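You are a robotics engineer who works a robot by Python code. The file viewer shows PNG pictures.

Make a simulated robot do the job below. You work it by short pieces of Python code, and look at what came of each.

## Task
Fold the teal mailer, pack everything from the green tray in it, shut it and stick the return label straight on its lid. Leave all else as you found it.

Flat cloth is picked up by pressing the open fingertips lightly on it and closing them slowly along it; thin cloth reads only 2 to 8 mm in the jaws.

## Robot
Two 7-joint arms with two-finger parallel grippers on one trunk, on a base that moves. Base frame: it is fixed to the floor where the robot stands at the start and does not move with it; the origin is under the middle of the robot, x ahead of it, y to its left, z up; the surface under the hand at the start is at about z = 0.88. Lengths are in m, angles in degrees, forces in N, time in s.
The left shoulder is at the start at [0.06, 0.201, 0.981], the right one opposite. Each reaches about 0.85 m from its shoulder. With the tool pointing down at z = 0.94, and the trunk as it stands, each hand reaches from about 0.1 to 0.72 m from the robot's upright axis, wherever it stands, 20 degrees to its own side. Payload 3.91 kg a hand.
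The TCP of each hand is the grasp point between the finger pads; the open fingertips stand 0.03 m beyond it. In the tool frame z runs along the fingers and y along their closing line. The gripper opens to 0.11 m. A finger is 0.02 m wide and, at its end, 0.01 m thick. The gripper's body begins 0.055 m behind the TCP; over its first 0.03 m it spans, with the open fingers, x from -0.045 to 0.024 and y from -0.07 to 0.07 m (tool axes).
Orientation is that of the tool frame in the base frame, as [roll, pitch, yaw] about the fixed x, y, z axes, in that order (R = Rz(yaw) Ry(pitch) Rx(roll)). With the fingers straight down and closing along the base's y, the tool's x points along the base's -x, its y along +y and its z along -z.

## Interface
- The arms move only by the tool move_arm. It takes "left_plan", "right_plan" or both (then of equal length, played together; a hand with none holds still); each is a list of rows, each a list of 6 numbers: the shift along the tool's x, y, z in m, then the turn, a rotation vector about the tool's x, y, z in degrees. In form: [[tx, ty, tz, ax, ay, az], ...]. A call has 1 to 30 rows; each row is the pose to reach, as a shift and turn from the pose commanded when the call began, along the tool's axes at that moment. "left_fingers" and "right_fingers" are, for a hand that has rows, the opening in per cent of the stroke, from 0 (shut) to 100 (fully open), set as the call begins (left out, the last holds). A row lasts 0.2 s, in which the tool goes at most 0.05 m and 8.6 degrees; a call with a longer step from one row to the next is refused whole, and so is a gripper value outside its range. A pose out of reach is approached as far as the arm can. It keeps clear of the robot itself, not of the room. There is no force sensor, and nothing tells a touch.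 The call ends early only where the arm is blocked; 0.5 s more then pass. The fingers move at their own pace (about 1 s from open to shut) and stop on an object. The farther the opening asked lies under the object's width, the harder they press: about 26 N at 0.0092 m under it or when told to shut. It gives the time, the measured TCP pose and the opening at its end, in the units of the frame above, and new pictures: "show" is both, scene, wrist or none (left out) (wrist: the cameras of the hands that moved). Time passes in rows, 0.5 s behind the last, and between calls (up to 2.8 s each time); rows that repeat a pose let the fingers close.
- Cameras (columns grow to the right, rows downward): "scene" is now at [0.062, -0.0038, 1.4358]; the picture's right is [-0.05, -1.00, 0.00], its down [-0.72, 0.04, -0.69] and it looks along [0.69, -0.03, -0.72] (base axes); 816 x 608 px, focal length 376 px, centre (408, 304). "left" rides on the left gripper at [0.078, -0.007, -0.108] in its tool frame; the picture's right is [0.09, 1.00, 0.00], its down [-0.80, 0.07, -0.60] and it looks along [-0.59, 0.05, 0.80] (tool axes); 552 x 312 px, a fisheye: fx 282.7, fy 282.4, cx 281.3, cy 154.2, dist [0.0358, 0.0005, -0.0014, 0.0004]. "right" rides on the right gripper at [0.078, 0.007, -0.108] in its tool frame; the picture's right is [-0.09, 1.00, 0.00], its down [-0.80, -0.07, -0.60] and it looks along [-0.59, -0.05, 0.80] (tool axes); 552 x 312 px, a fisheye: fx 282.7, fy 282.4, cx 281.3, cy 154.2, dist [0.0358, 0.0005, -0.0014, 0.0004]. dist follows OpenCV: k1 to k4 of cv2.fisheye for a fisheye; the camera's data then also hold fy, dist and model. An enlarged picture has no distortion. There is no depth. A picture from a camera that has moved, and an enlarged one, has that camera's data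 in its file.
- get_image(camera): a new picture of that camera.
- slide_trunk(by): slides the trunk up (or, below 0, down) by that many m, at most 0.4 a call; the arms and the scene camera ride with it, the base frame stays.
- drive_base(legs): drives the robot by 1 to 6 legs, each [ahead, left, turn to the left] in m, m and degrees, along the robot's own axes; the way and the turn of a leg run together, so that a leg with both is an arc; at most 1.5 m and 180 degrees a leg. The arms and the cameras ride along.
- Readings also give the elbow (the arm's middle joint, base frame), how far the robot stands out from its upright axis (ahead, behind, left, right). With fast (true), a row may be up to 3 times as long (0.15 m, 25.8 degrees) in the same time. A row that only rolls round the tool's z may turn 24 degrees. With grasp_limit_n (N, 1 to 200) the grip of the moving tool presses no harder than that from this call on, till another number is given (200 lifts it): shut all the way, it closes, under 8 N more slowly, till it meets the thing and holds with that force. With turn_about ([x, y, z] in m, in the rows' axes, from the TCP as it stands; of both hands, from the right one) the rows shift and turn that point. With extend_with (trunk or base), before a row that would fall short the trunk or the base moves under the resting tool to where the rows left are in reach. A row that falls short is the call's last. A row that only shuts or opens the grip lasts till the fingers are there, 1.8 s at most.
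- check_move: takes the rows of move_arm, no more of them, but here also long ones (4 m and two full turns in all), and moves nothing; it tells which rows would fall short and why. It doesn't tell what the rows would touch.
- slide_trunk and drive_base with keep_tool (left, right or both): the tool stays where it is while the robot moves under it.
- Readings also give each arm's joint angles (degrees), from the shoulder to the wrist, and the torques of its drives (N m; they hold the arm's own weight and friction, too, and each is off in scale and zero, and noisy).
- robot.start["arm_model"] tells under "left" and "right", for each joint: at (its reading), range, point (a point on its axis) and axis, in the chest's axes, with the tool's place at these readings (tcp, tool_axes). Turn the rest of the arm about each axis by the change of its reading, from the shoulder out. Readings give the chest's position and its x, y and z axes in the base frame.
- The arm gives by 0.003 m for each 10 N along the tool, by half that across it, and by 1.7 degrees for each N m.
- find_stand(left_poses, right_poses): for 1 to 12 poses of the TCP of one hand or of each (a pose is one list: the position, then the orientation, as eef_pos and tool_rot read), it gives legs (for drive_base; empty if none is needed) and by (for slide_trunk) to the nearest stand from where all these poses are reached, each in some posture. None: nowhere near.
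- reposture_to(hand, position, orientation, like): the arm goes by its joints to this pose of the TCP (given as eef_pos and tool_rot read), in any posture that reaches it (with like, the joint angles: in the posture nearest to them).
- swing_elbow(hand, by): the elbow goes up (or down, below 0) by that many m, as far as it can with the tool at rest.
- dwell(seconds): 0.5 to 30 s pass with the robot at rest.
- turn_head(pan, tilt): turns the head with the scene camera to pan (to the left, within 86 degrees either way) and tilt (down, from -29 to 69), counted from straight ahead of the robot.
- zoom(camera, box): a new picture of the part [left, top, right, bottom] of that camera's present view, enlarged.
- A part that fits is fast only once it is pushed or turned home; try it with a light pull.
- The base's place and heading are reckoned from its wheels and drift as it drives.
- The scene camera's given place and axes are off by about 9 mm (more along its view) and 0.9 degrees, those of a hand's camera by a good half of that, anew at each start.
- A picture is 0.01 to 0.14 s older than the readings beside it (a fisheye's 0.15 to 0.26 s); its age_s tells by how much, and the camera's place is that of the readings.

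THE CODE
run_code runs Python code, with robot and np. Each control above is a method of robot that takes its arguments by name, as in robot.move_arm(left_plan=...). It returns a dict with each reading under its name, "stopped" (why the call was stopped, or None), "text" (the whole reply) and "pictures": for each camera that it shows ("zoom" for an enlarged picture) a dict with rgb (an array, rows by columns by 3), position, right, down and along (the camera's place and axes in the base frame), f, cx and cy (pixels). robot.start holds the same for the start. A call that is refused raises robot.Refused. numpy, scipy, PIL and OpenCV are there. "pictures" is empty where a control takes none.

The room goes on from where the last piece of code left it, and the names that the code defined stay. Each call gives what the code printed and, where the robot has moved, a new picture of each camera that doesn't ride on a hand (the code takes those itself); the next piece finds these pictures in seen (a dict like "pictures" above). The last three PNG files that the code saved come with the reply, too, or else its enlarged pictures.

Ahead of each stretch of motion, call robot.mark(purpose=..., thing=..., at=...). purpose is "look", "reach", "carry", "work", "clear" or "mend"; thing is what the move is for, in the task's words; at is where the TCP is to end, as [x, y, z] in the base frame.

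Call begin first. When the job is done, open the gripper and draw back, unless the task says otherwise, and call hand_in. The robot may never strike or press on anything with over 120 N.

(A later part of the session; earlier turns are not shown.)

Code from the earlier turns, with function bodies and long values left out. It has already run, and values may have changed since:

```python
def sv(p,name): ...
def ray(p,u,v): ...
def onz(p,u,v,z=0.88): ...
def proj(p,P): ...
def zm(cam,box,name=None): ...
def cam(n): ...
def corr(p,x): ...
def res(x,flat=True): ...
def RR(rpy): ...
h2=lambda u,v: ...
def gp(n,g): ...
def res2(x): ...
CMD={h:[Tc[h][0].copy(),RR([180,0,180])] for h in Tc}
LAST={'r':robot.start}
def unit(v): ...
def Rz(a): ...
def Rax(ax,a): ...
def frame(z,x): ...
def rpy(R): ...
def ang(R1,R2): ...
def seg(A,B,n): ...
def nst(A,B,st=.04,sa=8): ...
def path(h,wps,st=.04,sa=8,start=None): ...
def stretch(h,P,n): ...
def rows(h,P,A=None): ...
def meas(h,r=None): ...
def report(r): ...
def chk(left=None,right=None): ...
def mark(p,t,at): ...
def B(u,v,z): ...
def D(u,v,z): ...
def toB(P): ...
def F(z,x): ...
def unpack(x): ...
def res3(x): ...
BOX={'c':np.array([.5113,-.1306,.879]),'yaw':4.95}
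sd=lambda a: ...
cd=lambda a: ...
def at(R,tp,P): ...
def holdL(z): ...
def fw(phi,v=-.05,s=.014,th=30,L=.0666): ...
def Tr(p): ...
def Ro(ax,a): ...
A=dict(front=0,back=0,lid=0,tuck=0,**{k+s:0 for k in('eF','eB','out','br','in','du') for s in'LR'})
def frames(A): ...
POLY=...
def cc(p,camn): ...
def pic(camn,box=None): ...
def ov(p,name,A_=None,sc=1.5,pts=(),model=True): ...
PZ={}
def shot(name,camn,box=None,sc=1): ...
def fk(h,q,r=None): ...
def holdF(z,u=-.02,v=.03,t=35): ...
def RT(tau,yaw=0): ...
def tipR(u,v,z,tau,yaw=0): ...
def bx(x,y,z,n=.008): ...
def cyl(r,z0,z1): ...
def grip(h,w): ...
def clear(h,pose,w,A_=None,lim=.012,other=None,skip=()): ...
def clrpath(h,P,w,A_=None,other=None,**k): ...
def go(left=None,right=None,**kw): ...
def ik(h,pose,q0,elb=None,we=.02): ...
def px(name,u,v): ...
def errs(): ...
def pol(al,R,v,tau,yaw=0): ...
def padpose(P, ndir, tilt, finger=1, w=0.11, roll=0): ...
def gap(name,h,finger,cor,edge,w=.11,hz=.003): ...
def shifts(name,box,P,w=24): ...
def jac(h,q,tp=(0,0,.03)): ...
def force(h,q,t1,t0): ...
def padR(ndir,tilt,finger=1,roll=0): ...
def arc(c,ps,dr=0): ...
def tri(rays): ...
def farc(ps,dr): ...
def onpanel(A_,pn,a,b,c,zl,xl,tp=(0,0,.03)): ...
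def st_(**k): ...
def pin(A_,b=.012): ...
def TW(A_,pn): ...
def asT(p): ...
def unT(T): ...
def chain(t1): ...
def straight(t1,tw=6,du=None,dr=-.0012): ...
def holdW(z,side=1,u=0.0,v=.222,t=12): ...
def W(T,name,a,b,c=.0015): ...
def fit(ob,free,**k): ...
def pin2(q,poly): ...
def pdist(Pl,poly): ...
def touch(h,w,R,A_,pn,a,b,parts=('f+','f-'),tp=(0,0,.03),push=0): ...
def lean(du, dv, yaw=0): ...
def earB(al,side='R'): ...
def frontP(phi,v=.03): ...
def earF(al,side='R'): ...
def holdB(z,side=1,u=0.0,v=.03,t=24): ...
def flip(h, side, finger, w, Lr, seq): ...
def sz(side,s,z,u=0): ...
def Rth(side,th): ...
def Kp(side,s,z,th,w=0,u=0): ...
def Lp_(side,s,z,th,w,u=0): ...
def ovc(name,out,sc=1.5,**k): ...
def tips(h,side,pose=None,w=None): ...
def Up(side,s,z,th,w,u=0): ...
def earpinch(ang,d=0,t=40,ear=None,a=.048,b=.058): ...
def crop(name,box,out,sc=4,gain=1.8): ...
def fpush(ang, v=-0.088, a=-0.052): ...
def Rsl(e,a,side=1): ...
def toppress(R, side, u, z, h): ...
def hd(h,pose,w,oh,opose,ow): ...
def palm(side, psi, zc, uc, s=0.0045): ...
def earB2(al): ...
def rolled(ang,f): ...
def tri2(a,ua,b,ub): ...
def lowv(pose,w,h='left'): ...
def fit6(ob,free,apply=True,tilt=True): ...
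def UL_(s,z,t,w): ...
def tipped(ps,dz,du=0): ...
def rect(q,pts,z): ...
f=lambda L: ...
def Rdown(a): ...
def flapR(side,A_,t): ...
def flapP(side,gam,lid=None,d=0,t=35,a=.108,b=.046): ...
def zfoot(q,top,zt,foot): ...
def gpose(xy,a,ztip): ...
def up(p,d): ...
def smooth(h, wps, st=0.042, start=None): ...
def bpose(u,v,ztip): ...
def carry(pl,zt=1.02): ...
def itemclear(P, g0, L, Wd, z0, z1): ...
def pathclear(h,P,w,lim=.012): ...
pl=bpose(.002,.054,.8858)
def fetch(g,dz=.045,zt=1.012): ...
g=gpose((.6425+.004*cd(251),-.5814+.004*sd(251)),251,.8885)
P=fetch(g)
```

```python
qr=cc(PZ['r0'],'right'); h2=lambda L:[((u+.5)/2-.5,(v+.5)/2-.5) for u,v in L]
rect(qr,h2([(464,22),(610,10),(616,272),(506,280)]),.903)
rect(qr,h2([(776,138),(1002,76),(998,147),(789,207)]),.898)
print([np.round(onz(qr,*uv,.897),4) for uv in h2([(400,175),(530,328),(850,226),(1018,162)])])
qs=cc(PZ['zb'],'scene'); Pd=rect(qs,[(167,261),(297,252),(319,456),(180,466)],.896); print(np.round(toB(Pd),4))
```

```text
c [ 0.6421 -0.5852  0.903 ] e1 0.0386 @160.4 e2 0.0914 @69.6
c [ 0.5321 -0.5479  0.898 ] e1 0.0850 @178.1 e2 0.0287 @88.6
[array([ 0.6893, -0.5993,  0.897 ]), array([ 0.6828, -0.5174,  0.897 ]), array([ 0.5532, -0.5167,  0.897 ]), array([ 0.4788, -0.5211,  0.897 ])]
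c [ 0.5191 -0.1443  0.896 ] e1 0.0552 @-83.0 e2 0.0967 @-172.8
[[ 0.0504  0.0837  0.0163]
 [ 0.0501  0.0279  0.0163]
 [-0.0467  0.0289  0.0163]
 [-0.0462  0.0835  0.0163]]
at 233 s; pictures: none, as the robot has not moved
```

```python
g=gpose((.6428,-.5850),250,.8885)
mark('reach','black 65 W charger',g[0])
go(None,[up(g,.02),up(g,.006),g],rf=49,quiet=True)
go(None,[g],rf=0,grasp_limit_n=15)
w=LAST['r']['right_grip_width']; shot('r0','right',sc=2)
assert .033<w<.046
pl=bpose(.004,-.012,.8885-.001); P=carry(pl)
print(itemclear(P,g,.095,.04,.883,.904),pathclear('right',P,.04))
mark('carry','black 65 W charger into the teal mailer',pl[0])
go(None,P)
print(np.round(toB(meas('right')[0]),4),LAST['r']['right_joint torques'])
shot('r1','right',sc=2)
```

```text
left pos [0.5552 0.0284 1.1068] err mm [-1.3 -0.3  1.1] rot err [-0.   0.1 -0.1] w 0.0352 q [-18.5, 24.3, -26.0, 87.1, 27.4, 69.3, -103.2]
right pos [ 0.6395 -0.5891  0.9188] err mm [-2.1 -0.8 -0.9] rot err [-0.5  0.2 -0.2] w 0.0417 q [11.2, 47.5, -34.6, 66.8, 17.9, 61.5, -106.4]
{'duR': 15} {'f+:base': 5, 'f+:table': 8, 'f-:base': 5, 'f-:table': 8}
left pos [0.5561 0.0305 1.1073] err mm [-0.4  1.8  1.6] rot err [-0.1 -0.   0. ] w 0.0352 q [-18.6, 24.3, -26.0, 87.0, 27.4, 69.4, -103.1]
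right pos [ 0.5269 -0.2084  0.9168] err mm [ 0.3  3.5 -1.9] rot err [-0.2  0.4  0.3] w 0.0418 q [-54.5, 51.7, -48.1, 107.4, 26.4, 34.5, -6.1]
[ 0.0013 -0.0085  0.0371] [-2.92, -10.93, -1.83, -4.5, -0.19, 0.04, -0.16]
at 239 s; pictures: scene, r0.png, r1.png
```

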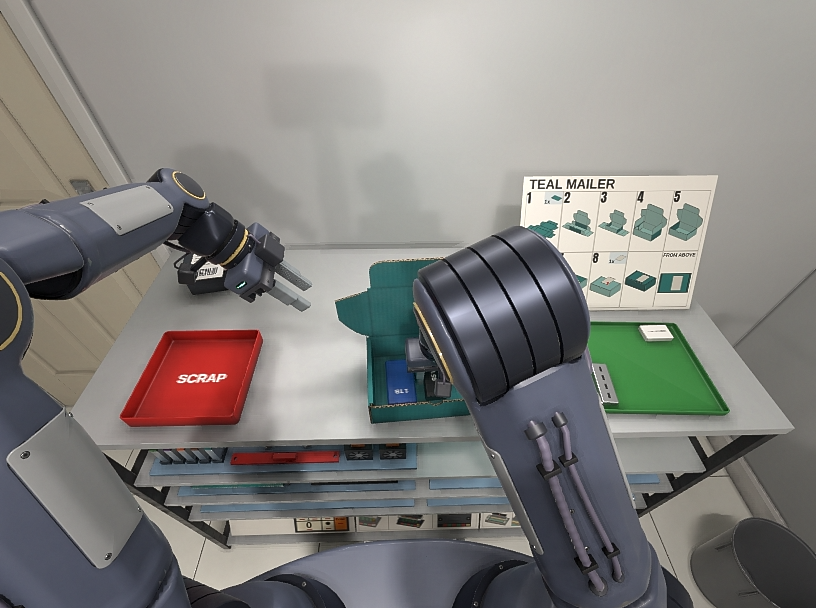

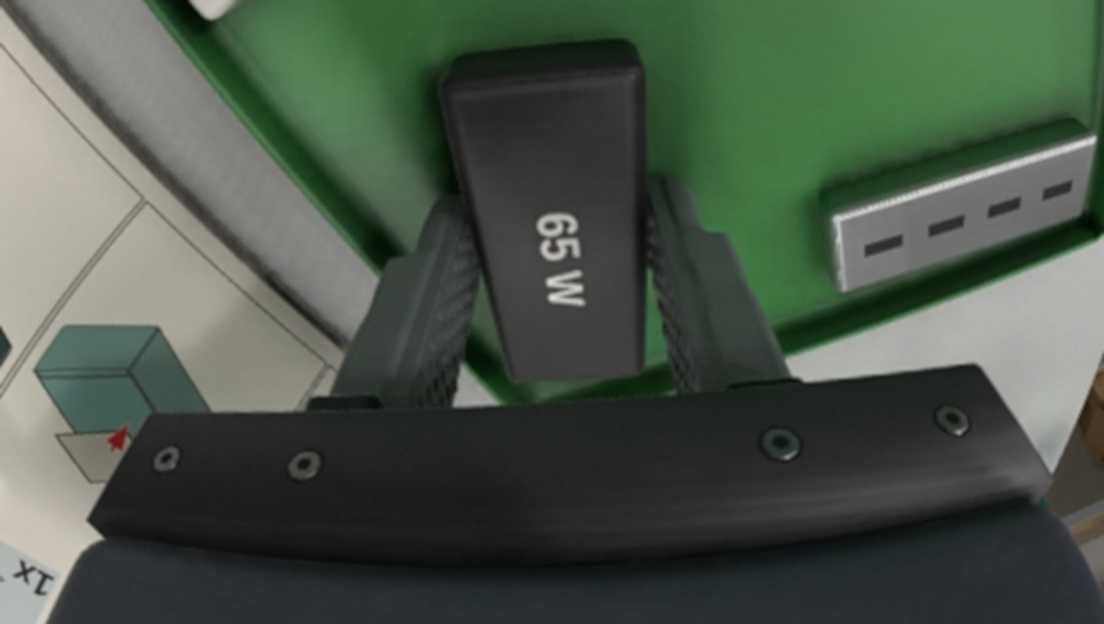

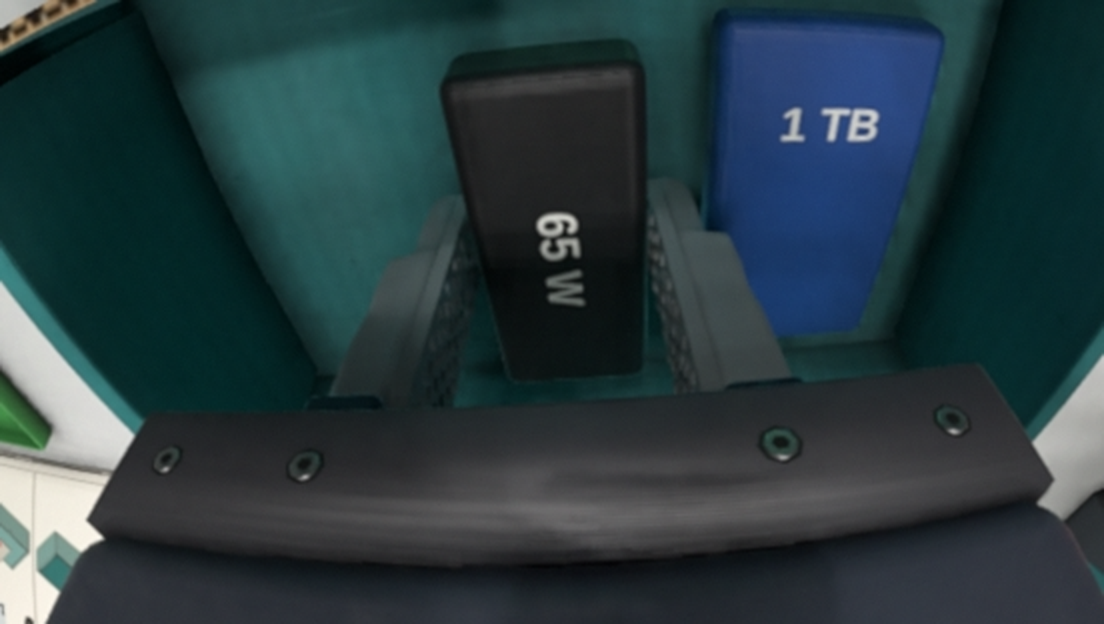

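```python
mark('clear','black 65 W charger',pl[0]+[0,0,.09])
go(None,[up(pl,-.0005)],rf=43.5,quiet=True)
g=gpose((.5321,-.5485),178.3,.8875); P=fetch(g,dz=.03)
print(pathclear('right',P[1:],.048)); chk(None,P+[g])
mark('reach','grey USB hub',g[0])
go(None,P)
shot('r0','right',sc=2); shot('r1','right',(230,10,400,140)); shot('zb','scene',(350,310,520,430))
```

```text
{}
every row is in reach
left pos [0.5559 0.0294 1.1077] err mm [-0.6  0.7  2. ] rot err [-0.   0.1  0. ] w 0.0352 q [-18.5, 24.4, -26.0, 86.9, 27.4, 69.4, -103.1]
right pos [ 0.5254 -0.5473  0.947 ] err mm [-3.2  1.1 -1.7] rot err [-0.1  0.4  0.1] w 0.0478 q [-14.4, 30.8, -55.9, 104.1, 18.9, 39.7, -40.6]
at 244 s; pictures: scene, r0.png, r1.png, zb.png
```

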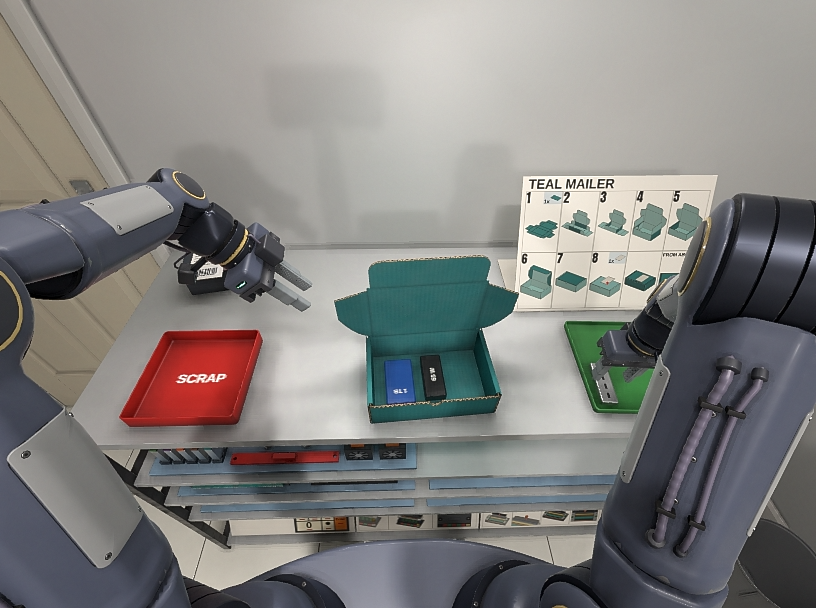

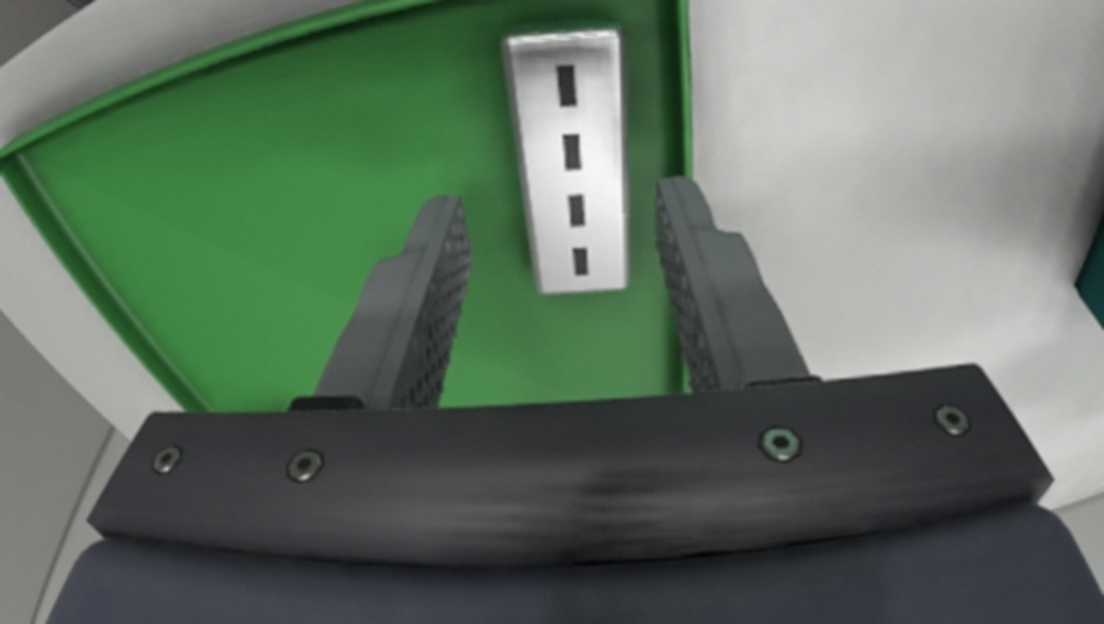

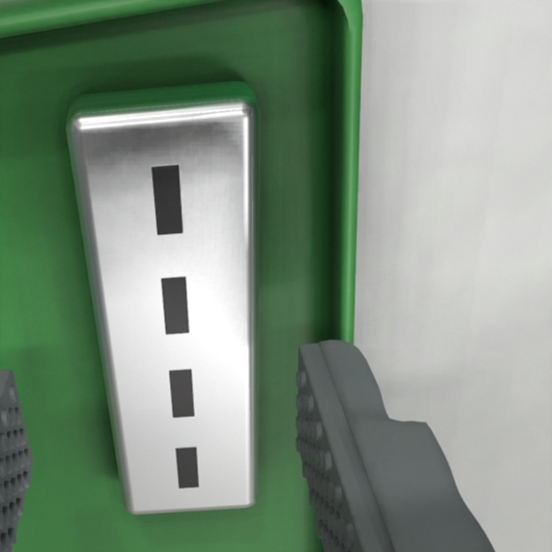

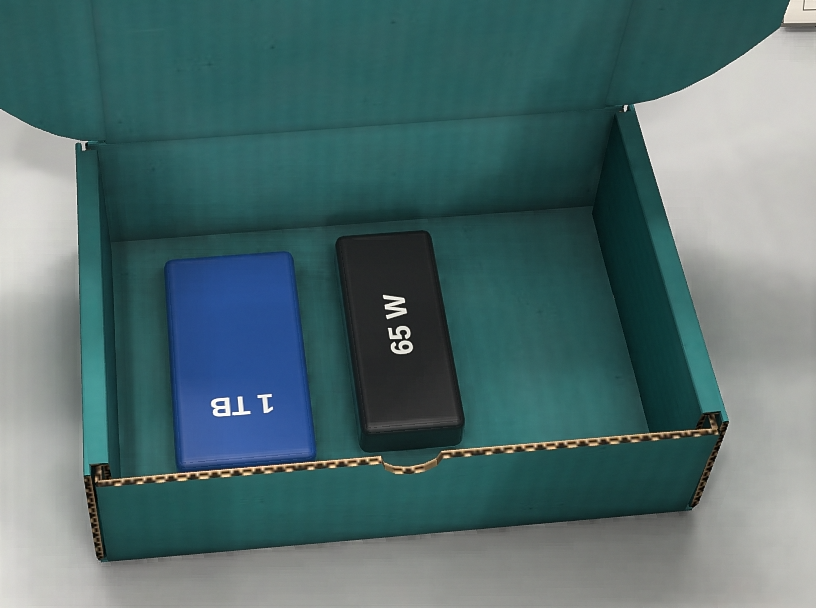

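```python
qr=cc(PZ['r1'],'right')
Ph=rect(qr,[(67,120),(258,108),(256,506),(126,514)],.8965); print(np.round(Ph,4))
print('rim inner top',np.round(onz(qr,342,250,.897),4),'foot',np.round(onz(qr,322,250,.8835),4))
print('fingertip corner seen',np.round(onz(qr,300,347,meas('right')[0][2]-.031),4), 'model',np.round(meas('right')[0]+meas('right')[1]@np.array([.01,.0239,.03]),4))
qs=cc(PZ['zb'],'scene'); print(np.round(toB(rect(qs,[(335,237),(431,231),(466,426),(361,433)],.903)),4))
```

```text
c [ 0.533  -0.5447  0.8965] e1 0.0310 @87.2 e2 0.0877 @-2.3
[[ 0.4882 -0.5584  0.8965]
 [ 0.4901 -0.5274  0.8965]
 [ 0.5774 -0.531   0.8965]
 [ 0.5762 -0.5619  0.8965]]
rim inner top [ 0.5156 -0.5132  0.897 ] foot [ 0.5218 -0.5147  0.8835]
fingertip corner seen [ 0.523  -0.5231  0.916 ] model [ 0.5201 -0.5233  0.9159]
c [ 0.5294 -0.2083  0.903 ] e1 0.0414 @-83.4 e2 0.0936 @-172.8
[[ 0.0509  0.0117  0.0233]
 [ 0.0504 -0.0296  0.0233]
 [-0.0433 -0.0294  0.0233]
 [-0.0426  0.0122  0.0233]]
at 244 s; pictures: none, as the robot has not moved
```

```python
g=gpose((.5355,-.5467),177.8,.8885)
mark('reach','grey USB hub',g[0])
go(None,[up(g,.022),up(g,.012),up(g,.004),g],rf=34,quiet=True)
print(np.round(meas('right')[0]-g[0],4))
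go(None,[g],rf=0,grasp_limit_n=15)
w=LAST['r']['right_grip_width']; shot('r0','right',sc=2)
assert .026<w<.035
pl=bpose(.004,-.0705,.8885-.001); P=carry(pl)
print(itemclear(P,g,.09,.031,.883,.898),pathclear('right',P,.031),pathclear('right',[pl],.039))
mark('carry','grey USB hub into the teal mailer',pl[0])
go(None,P)
print(np.round(toB(meas('right')[0]),4),LAST['r']['right_joint torques'])
shot('r1','right',sc=2); shot('zg','scene',(555,305,735,425))
```

```text
[-0.0013 -0.0001 -0.0011]
left pos [0.5558 0.0295 1.1077] err mm [-0.7  0.8  2. ] rot err [-0.   0.1  0. ] w 0.0352 q [-18.5, 24.4, -26.0, 87.0, 27.5, 69.4, -103.2]
right pos [ 0.5304 -0.5464  0.919 ] err mm [-1.6  0.2 -0.7] rot err [-0.2  0.  -0.4] w 0.0313 q [-10.7, 34.5, -52.8, 104.7, 23.8, 35.5, -43.4]
{} {'f-:eFR': 11, 'f-:eBR': 11, 'f-:brR': 8, 'f-:inR': 7, 'f+:base': 5, 'f+:table': 8, 'f-:base': 5, 'f-:table': 8} {'f+:base': 5, 'f+:table': 8, 'f-:base': 5, 'f-:eFR': 7, 'f-:eBR': 7, 'f-:outR': 10, 'f-:brR': 4, 'f-:inR': 3, 'f-:table': 8}
left pos [0.5551 0.0298 1.1073] err mm [-1.4  1.1  1.6] rot err [-0.  -0.   0.1] w 0.0352 q [-18.5, 24.4, -26.0, 87.0, 27.4, 69.4, -103.2]
right pos [ 0.5341 -0.271   0.9174] err mm [-0.1 -1.1 -1.3] rot err [-0.2  0.2 -0.2] w 0.0313 q [-47.4, 47.0, -49.0, 110.2, 24.1, 32.2, -13.2]
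[ 0.0003 -0.0715  0.0377] [-3.04, -9.3, -0.18, -4.17, 0.15, 0.31, -0.17]
at 250 s; pictures: scene, r0.png, r1.png, zg.png
```

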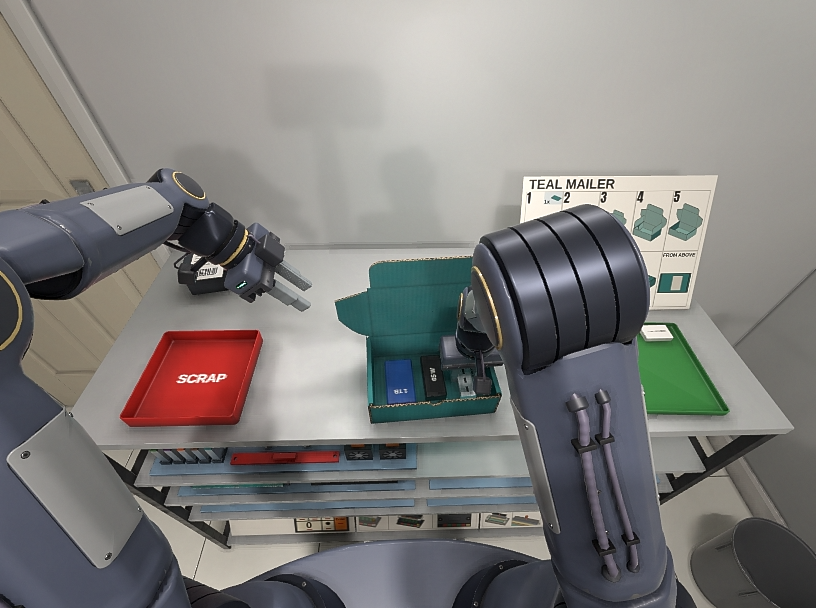

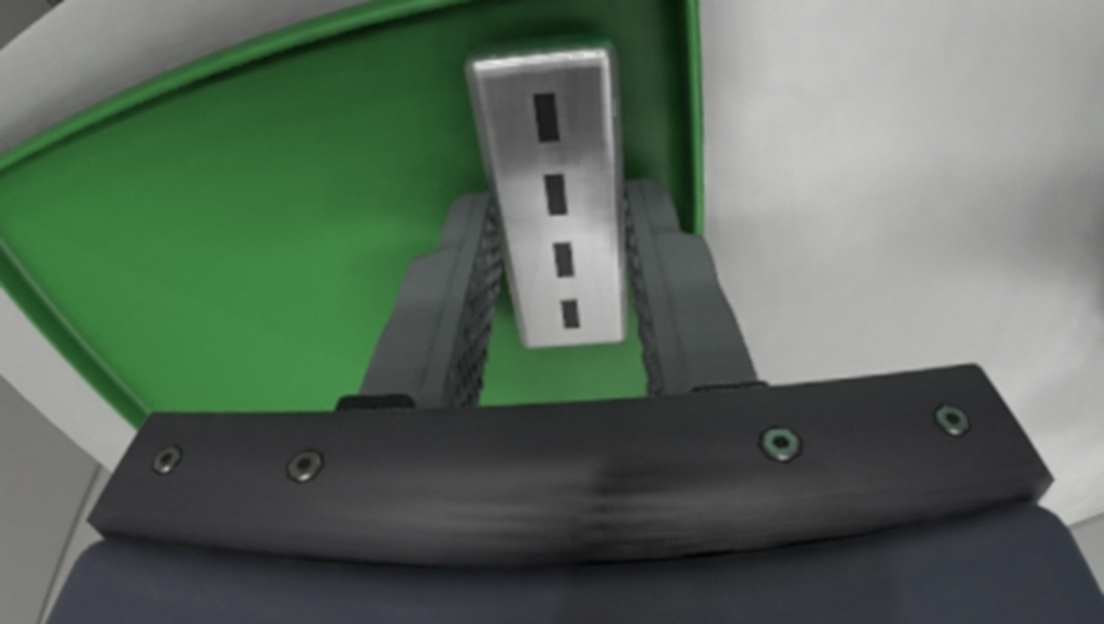

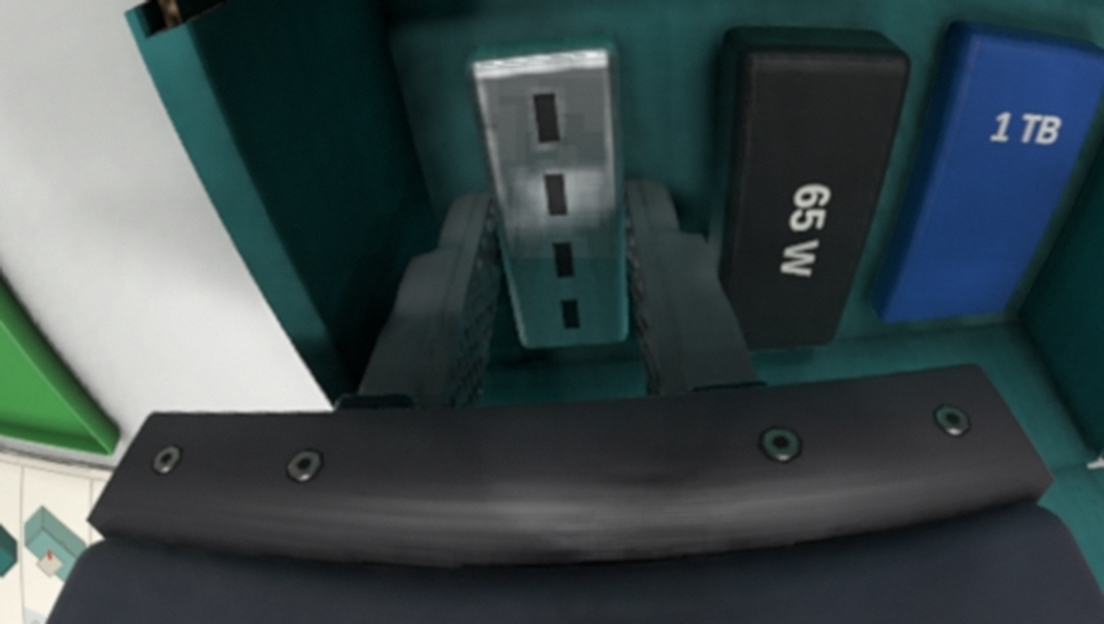

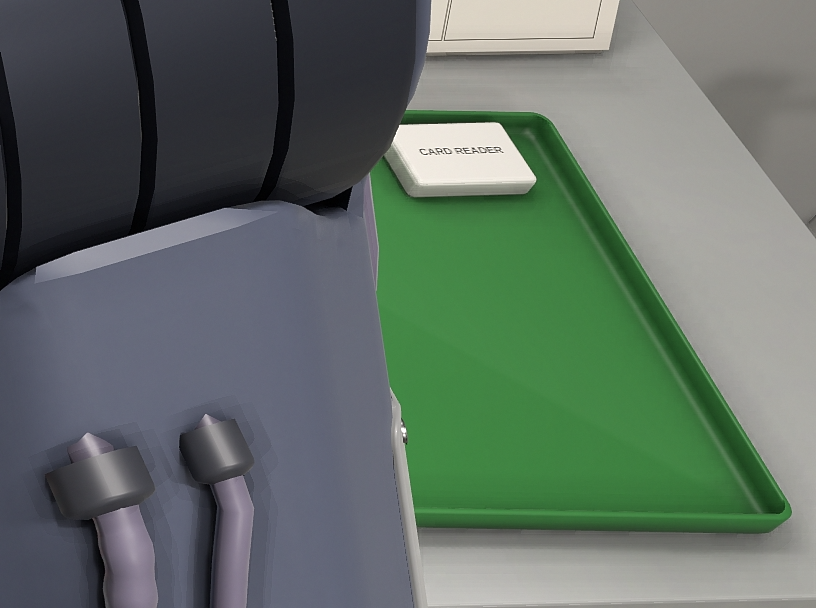

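```python
mark('clear','grey USB hub',pl[0]+[0,0,.09])
go(None,[up(pl,-.0005)],rf=34.5,quiet=True)
g=gpose((.6665,-.7005),184,.8875); P=fetch(g,dz=.035)
print(pathclear('right',P[1:3],.038),pathclear('right',P[3:],.068)); chk(None,P+[g])
mark('reach','white card reader',g[0])
go(None,P[:5],quiet=True); go(None,P[5:],rf=62)
shot('r0','right',sc=2); shot('r1','right',(170,0,390,170)); shot('zb','scene',(350,310,520,430))
```

```text
{} {}
every row is in reach
left pos [0.5547 0.0291 1.1067] err mm [-1.8  0.4  1. ] rot err [ 0.1  0.1 -0.1] w 0.0352 q [-18.6, 24.3, -26.0, 86.9, 27.4, 69.5, -103.0]
right pos [ 0.6608 -0.6996  0.9532] err mm [-2.2  1.1 -0.5] rot err [-0.2 -0.2  0.2] w 0.0685 q [18.1, 53.0, -46.9, 48.2, 29.1, 68.6, -50.4]
at 256 s; pictures: scene, r0.png, r1.png, zb.png
```

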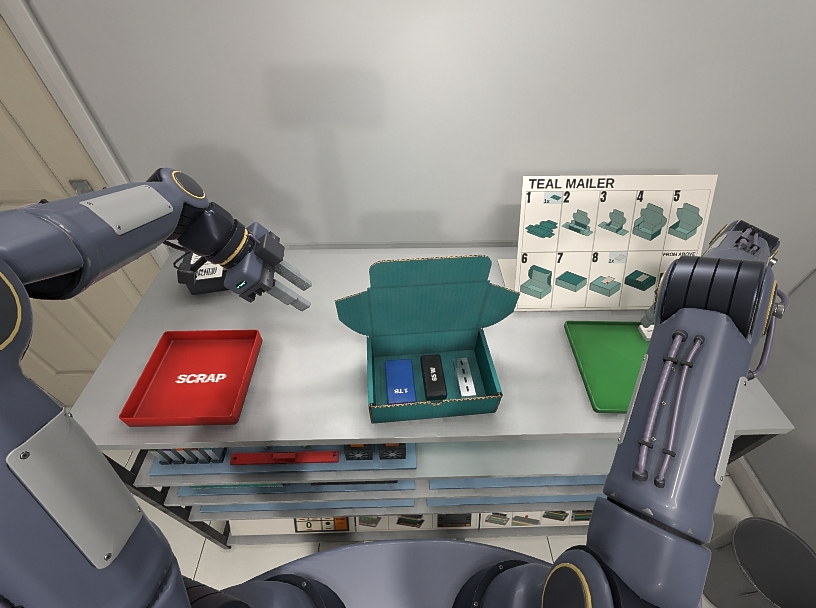

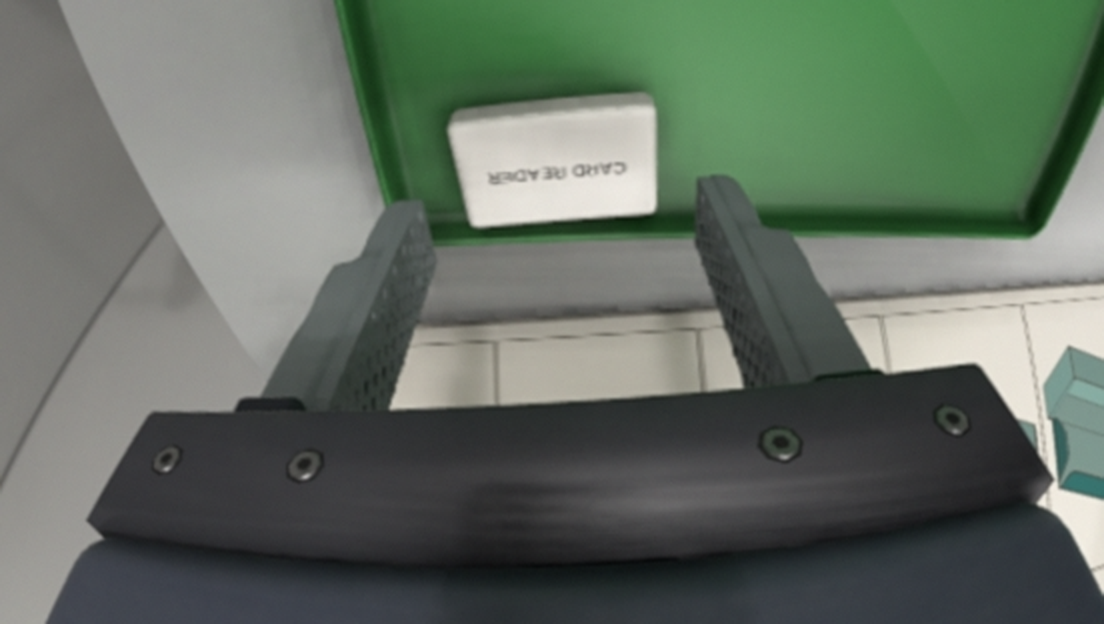

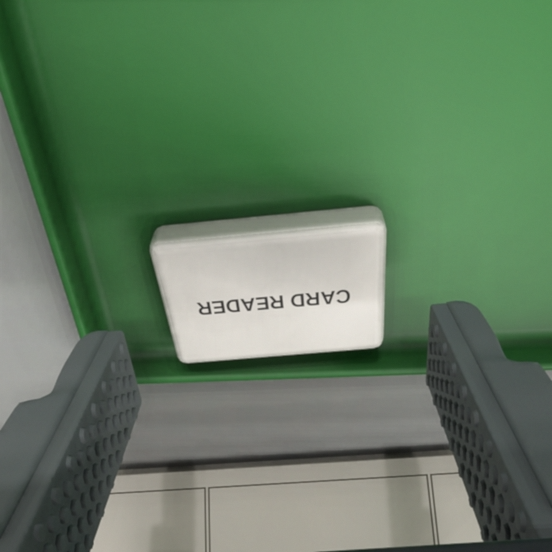

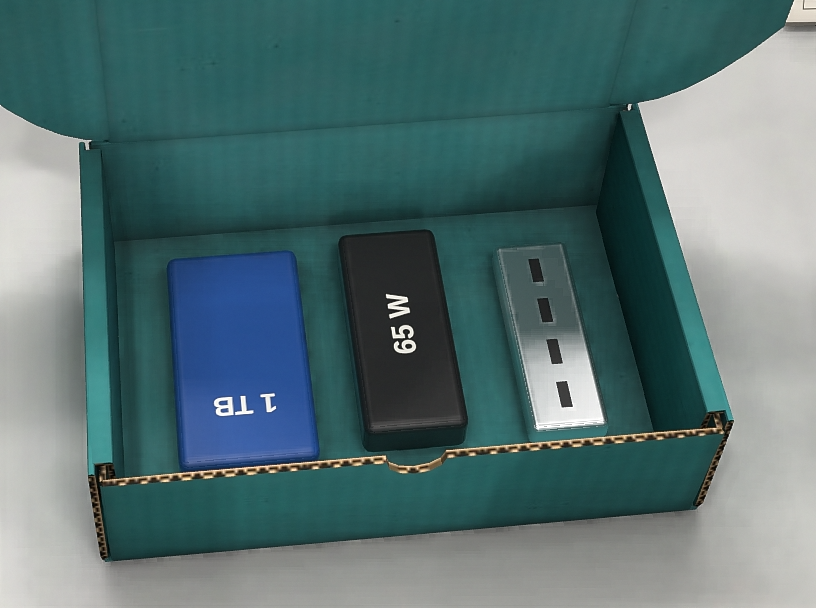

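```python
qr=cc(PZ['r1'],'right')
Ph=rect(qr,[(149,243),(388,221),(384,348),(179,364)],.8965); print(np.round(Ph,4))
print('rim inner top',np.round(onz(qr,70,285,.897),4),'foot',np.round(onz(qr,90,270,.8835),4))
qs=cc(PZ['zb'],'scene'); print(np.round(toB(rect(qs,[(167,258),(297,250),(319,454),(180,464)],.896)),4))
```

```text
c [ 0.6671 -0.7002  0.8965] e1 0.0594 @94.4 e2 0.0375 @4.0
[[ 0.6507 -0.7311  0.8965]
 [ 0.6462 -0.672   0.8965]
 [ 0.6836 -0.6692  0.8965]
 [ 0.6881 -0.7286  0.8965]]
rim inner top [ 0.6616 -0.7537  0.897 ] foot [ 0.6647 -0.7521  0.8835]
c [ 0.5194 -0.1446  0.896 ] e1 0.0551 @-83.3 e2 0.0969 @-172.8
[[ 0.051   0.0834  0.0163]
 [ 0.0502  0.0277  0.0163]
 [-0.0466  0.0287  0.0163]
 [-0.046   0.0832  0.0163]]
at 256 s; pictures: none, as the robot has not moved
```

```python
g=gpose((.6685,-.7012),184.2,.888)
mark('reach','white card reader',g[0])
go(None,[up(g,.018),up(g,.005),g],quiet=True)
print(np.round(meas('right')[0]-g[0],4))
go(None,[g],rf=0,grasp_limit_n=15)
w=LAST['r']['right_grip_width']; shot('r0','right',sc=2)
assert .054<w<.064
pl=bpose(.006,.0545,.888+.0135); P=carry(pl)
print(itemclear(P,g,.04,.06,.883,.898),pathclear('right',P,.06),pathclear('right',[pl],.066))
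mark('carry','white card reader into the teal mailer',pl[0])
go(None,P)
print(np.round(toB(meas('right')[0]),4),LAST['r']['right_joint torques'])
shot('r1','right',sc=2); shot('zg','scene',(555,305,735,425))
```

```text
[-0.0018 -0.0014 -0.0004]
left pos [0.5547 0.029  1.1067] err mm [-1.8  0.3  1. ] rot err [ 0.1  0.1 -0.1] w 0.0352 q [-18.6, 24.3, -26.0, 87.0, 27.4, 69.5, -103.0]
right pos [ 0.6635 -0.7027  0.9193] err mm [-1.5 -1.2  0.1] rot err [ 0.1  0.2 -0.1] w 0.0589 q [20.0, 56.1, -45.3, 47.9, 29.8, 65.8, -50.8]
{} {'f+:brL': 10, 'f+:inL': 9} {'f+:eFL': 9, 'f+:eBL': 9, 'f+:brL': 7, 'f+:inL': 6}
left pos [0.5559 0.0302 1.1069] err mm [-0.6  1.5  1.2] rot err [-0.   0.1 -0.1] w 0.0352 q [-18.5, 24.4, -26.0, 87.0, 27.4, 69.4, -103.1]
right pos [ 0.5167 -0.1438  0.9299] err mm [-3.2  1.9 -2.8] rot err [-0.3  0.1 -0.2] w 0.0589 q [-62.0, 55.4, -47.6, 102.2, 26.0, 39.2, 4.5]
[-0.0004  0.0568  0.0502] [-2.24, -12.51, -1.51, -4.87, -0.02, 0.11, -0.21]
at 263 s; pictures: scene, r0.png, r1.png, zg.png
```

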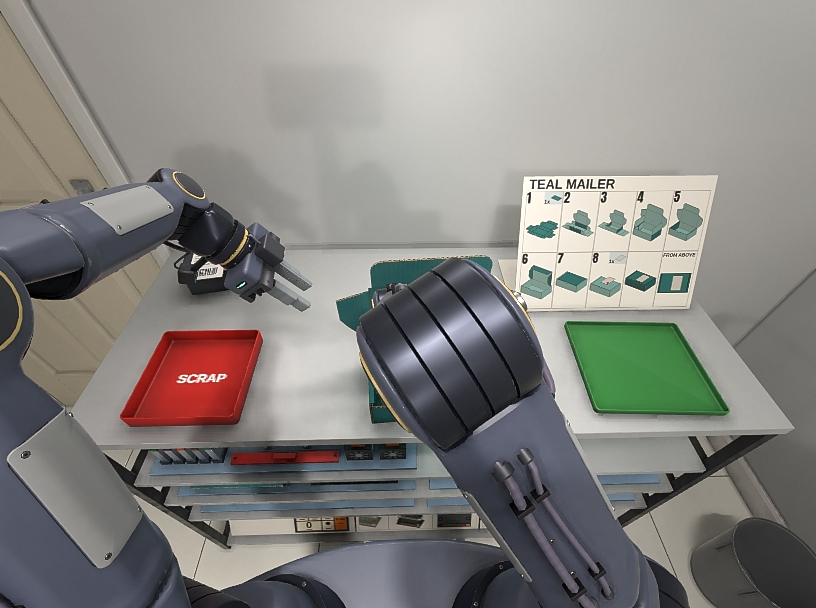

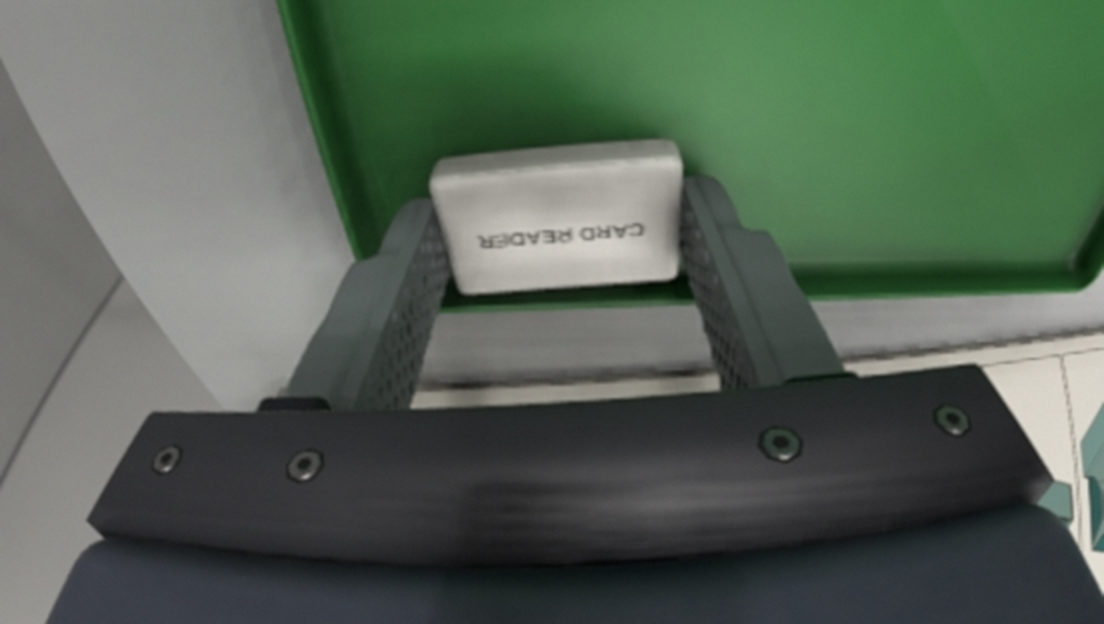

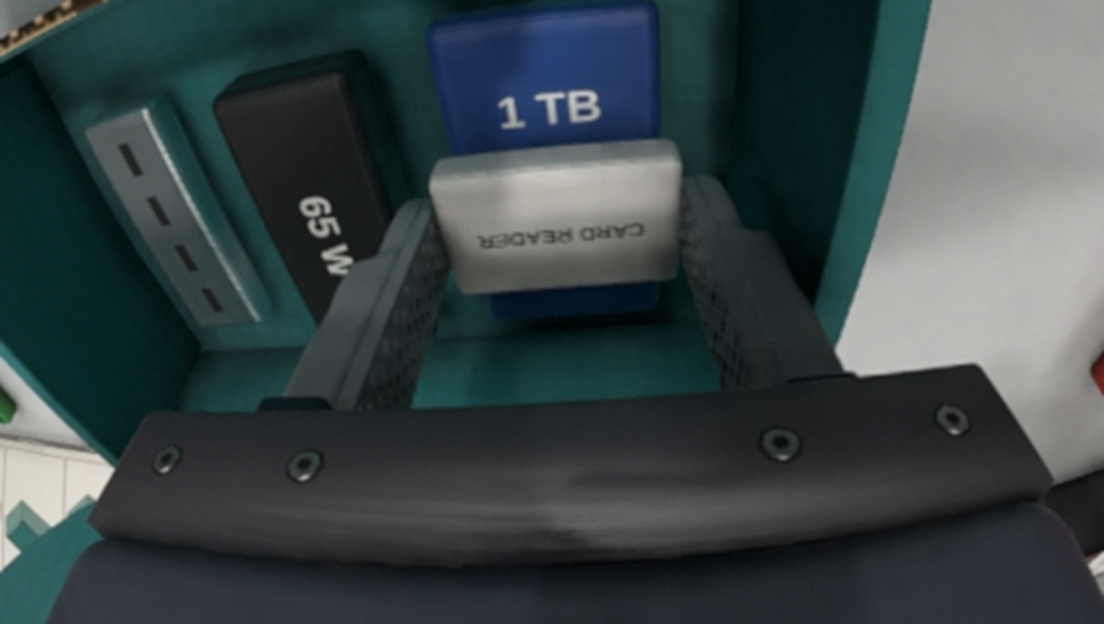

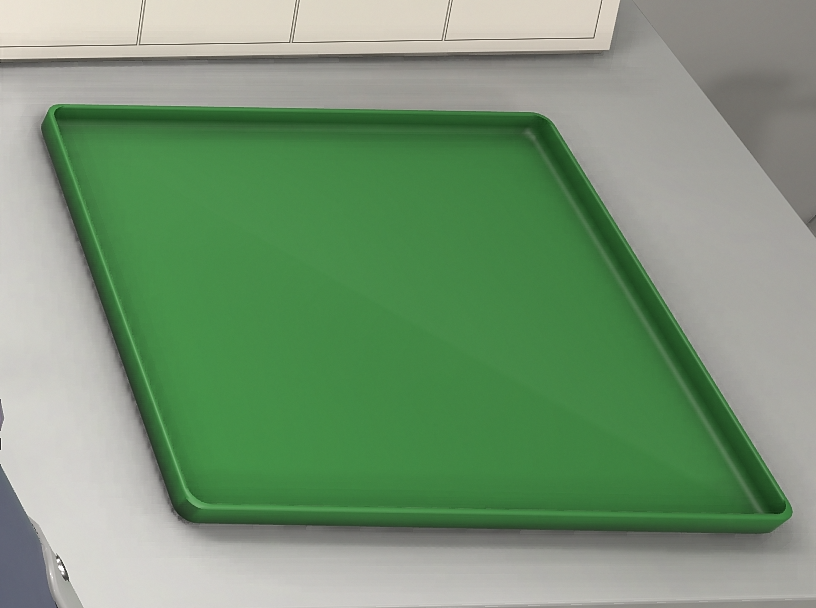

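```python
def flapseq(side,t=28,gmax=97,lid1=42,a=.108,b=.046):
    s='L' if side>0 else 'R'; g0=A['du'+s]
    S=[flapP(side,g0+(gmax-g0)*k/12,t=t,a=a,b=b) for k in range(1,13)]
    S2=[flapP(side,gmax if k<3 else 94,lid=A['lid']+(lid1-A['lid'])*k/6,t=t,a=a,b=b) for k in range(1,7)]
    return S,S2
for t,l1 in((28,42),(20,42),(20,35)):
    SL,SL2=flapseq(1,t,lid1=l1); SR,SR2=flapseq(-1,t,lid1=l1)
    print('t',t,l1)
    for nm,h,S,S2,side in(('L','left',SL,SL2,1),('R','right',SR,SR2,-1)):
        q=np.array(LAST['r'][h+'_joint angles'])
        for p_ in [flapP(side,A['du'+nm],t=t)]+S[3::4]+S2[1::2]:
            q,e,J=ik(h,p_,q); print(nm,np.round(q),round(float(e),4),np.round(J[5],2))
    c=robot.check_move(left_plan=rows('left',[flapP(1,A['duL'],t=t)]+SL[1::2]+SL2),right_plan=rows('right',[flapP(-1,A['duR'],t=t)]+SR[1::2]+SR2)); print(c['text'][:600])
```

```text
t 28 42
L [-28.  32. -26.  90.  25.  56. -93.] 0.0 [0.54 0.05 1.24]
L [-46.  27. -39. 106.  27.  35. -64.] 0.0 [0.47 0.02 1.23]
L [-74.  37. -63. 112.  32.  26. -30.] 0.0 [ 0.43 -0.05  1.23]
L [-86.  59. -77. 107.  37.  36.   8.] 0.0 [ 0.43 -0.12  1.23]
L [-94.  60. -75. 119.  41.  16.   9.] 0.0 [ 0.37 -0.13  1.19]
L [-96.  59. -65. 130.  41.  -9.  13.] 0.0 [ 0.33 -0.13  1.13]
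L [-96.  70. -56. 135.  45. -29.  24.] 0.0 [ 0.29 -0.13  1.07]
R [ -16.   29.  -33.   88.   28.   64. -106.] 0.0 [ 0.58 -0.44  1.23]
R [-28.  21. -41. 103.  28.  44. -82.] 0.0 [ 0.52 -0.42  1.23]
R [-55.  22. -61. 114.  27.  28. -50.] 0.0 [ 0.47 -0.36  1.23]
R [-74.  40. -79. 116.  36.  27. -20.] 0.0 [ 0.45 -0.3   1.23]
R [-74.  28. -70. 129.  34.  -1. -21.] 0.0 [ 0.4  -0.31  1.19]
R [-59.  24. -53. 141.  13. -31.  -5.] 0.0 [ 0.35 -0.32  1.13]
R [-46.  40. -44. 149.   6. -65.   9.] 0.0 [ 0.32 -0.32  1.07]
every row is in reach
t 20 42
L [-34.  34. -31.  88.  18.  57. -86.] 0.0 [0.55 0.03 1.25]
L [-50.  31. -43. 101.  20.  43. -55.] 0.0 [ 0.49 -0.    1.24]
L [-71.  39. -61. 106.  24.  37. -22.] 0.0 [ 0.46 -0.06  1.24]
L [-81.  54. -72. 102.  30.  44.  12.] 0.0 [ 0.46 -0.12  1.24]
L [-90.  55. -73. 115.  33.  25.  13.] 0.0 [ 0.4  -0.13  1.2 ]
L [-94.  56. -68. 126.  35.   2.  14.] 0.0 [ 0.34 -0.13  1.16]
L [-95.  64. -60. 134.  39. -20.  22.] 0.0 [ 0.3  -0.13  1.1 ]
R [-21.  29. -35.  87.  19.  63. -99.] 0.0 [ 0.58 -0.41  1.25]
R [-34.  24. -44. 100.  19.  48. -72.] 0.0 [ 0.53 -0.39  1.24]
R [-54.  26. -61. 108.  20.  37. -41.] 0.0 [ 0.49 -0.35  1.24]
R [-69.  39. -76. 110.  26.  37. -12.] 0.0 [ 0.48 -0.3   1.24]
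R [-75.  32. -75. 124.  28.  13. -14.] 0.0 [ 0.42 -0.31  1.2 ]
R [-65.  23. -61. 137.  17. -16. -10.] 0.0 [ 0.37 -0.32  1.16]
R [-52.  32. -48. 146.   5. -47.   5.] 0.0 [ 0.33 -0.32  1.1 ]
every row is in reach
t 20 35
L [-34.  34. -31.  88.  18.  57. -86.] 0.0 [0.55 0.03 1.25]
L [-50.  31. -43. 101.  20.  43. -55.] 0.0 [ 0.49 -0.    1.24]
L [-71.  39. -61. 106.  24.  37. -22.] 0.0 [ 0.46 -0.06  1.24]
L [-81.  54. -72. 102.  30.  44.  12.] 0.0 [ 0.46 -0.12  1.24]
L [-89.  55. -74. 113.  33.  28.  12.] 0.0 [ 0.41 -0.12  1.21]
L [-93.  55. -70. 123.  34.  10.  12.] 0.0 [ 0.36 -0.12  1.18]
L [-95.  59. -64. 130.  37.  -8.  17.] 0.0 [ 0.32 -0.13  1.13]
R [-21.  29. -35.  87.  19.  63. -99.] 0.0 [ 0.58 -0.41  1.25]
R [-34.  24. -44. 100.  19.  48. -72.] 0.0 [ 0.53 -0.39  1.24]
R [-54.  26. -61. 108.  20.  37. -41.] 0.0 [ 0.49 -0.35  1.24]
R [-69.  39. -76. 110.  26.  37. -12.] 0.0 [ 0.48 -0.3   1.24]
R [-75.  33. -76. 122.  28.  18. -14.] 0.0 [ 0.43 -0.3   1.21]
R [-70.  24. -66. 133.  23.  -5. -16.] 0.0 [ 0.39 -0.32  1.18]
R [-58.  24. -53. 142.  11. -29.  -4.] 0.0 [ 0.35 -0.32  1.13]
every row is in reach
at 263 s; pictures: scene
```

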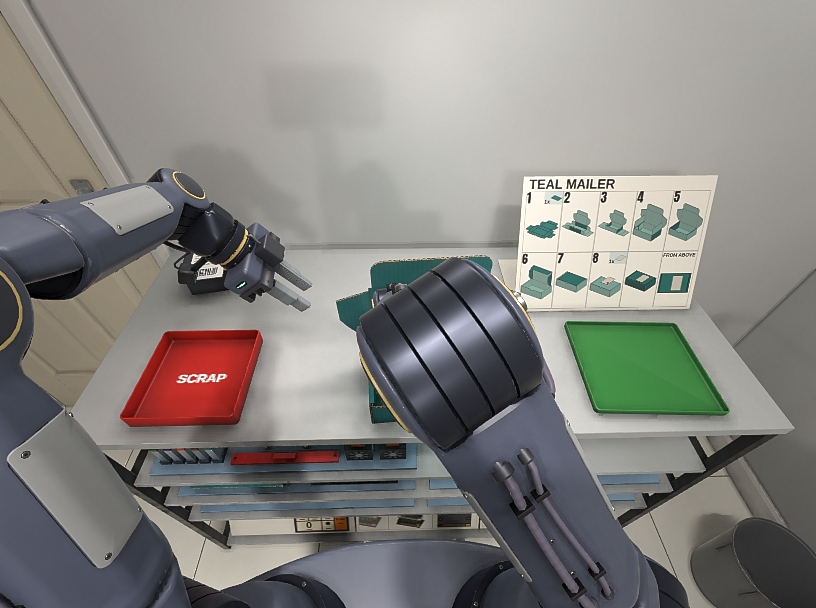

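```python
TT=25
mark('clear','white card reader',pl[0]+[0,0,.09])
go(None,[up(pl,0)],rf=59.5,quiet=True)
c=tuple(CMD['right']); preR=flapP(-1,A['duR'],d=.06,t=TT); preL=flapP(1,A['duL'],d=.06,t=TT); m=seg(c,preR,4)
PR=smooth('right',[(c[0]+D(-.008,0,.085),c[1]),(B(-.03,-.07,.175),m[0][1]),(B(-.02,-.2,.22),m[2][1]),(preR[0]+D(-.005,-.012,.008),preR[1]),preR])
PL=[tuple(CMD['left'])]*(len(PR)-4)+seg(tuple(CMD['left']),preL,4)
print(len(PR),pathclear('right',PR[1:4],.066),pathclear('right',PR[4:],.04),pathclear('left',PL[-4:],.035)); chk(PL,PR)
mark('reach','teal mailer: the two dust flaps',preR[0])
go(None,PR[:4],quiet=True); go(PL[4:],PR[4:],rf=30,lf=30,grasp_limit_n=200)
shot('zb','scene',(320,235,540,430)); shot('l0','left',sc=2); shot('r0','right',sc=2); ovc('zb','o0',1.5); ovc('l0','o1',2); ovc('r0','o2',2)
```

```text
14 {} {} {}
every row is in reach
left pos [ 0.5616 -0.0161  1.1097] err mm [-0.9  1.3  0.1] rot err [ 0.2 -0.1  0. ] w 0.0332 q [-30.3, 25.8, -27.7, 86.7, 17.5, 64.7, -87.2]
right pos [ 0.5955 -0.368   1.1056] err mm [-1.2 -1.2 -3.3] rot err [-0.4  0.2 -0.2] w 0.0334 q [-24.4, 25.5, -43.6, 83.5, 24.7, 72.5, -103.6]
at 268 s; pictures: scene, o0.png, o1.png, o2.png
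```

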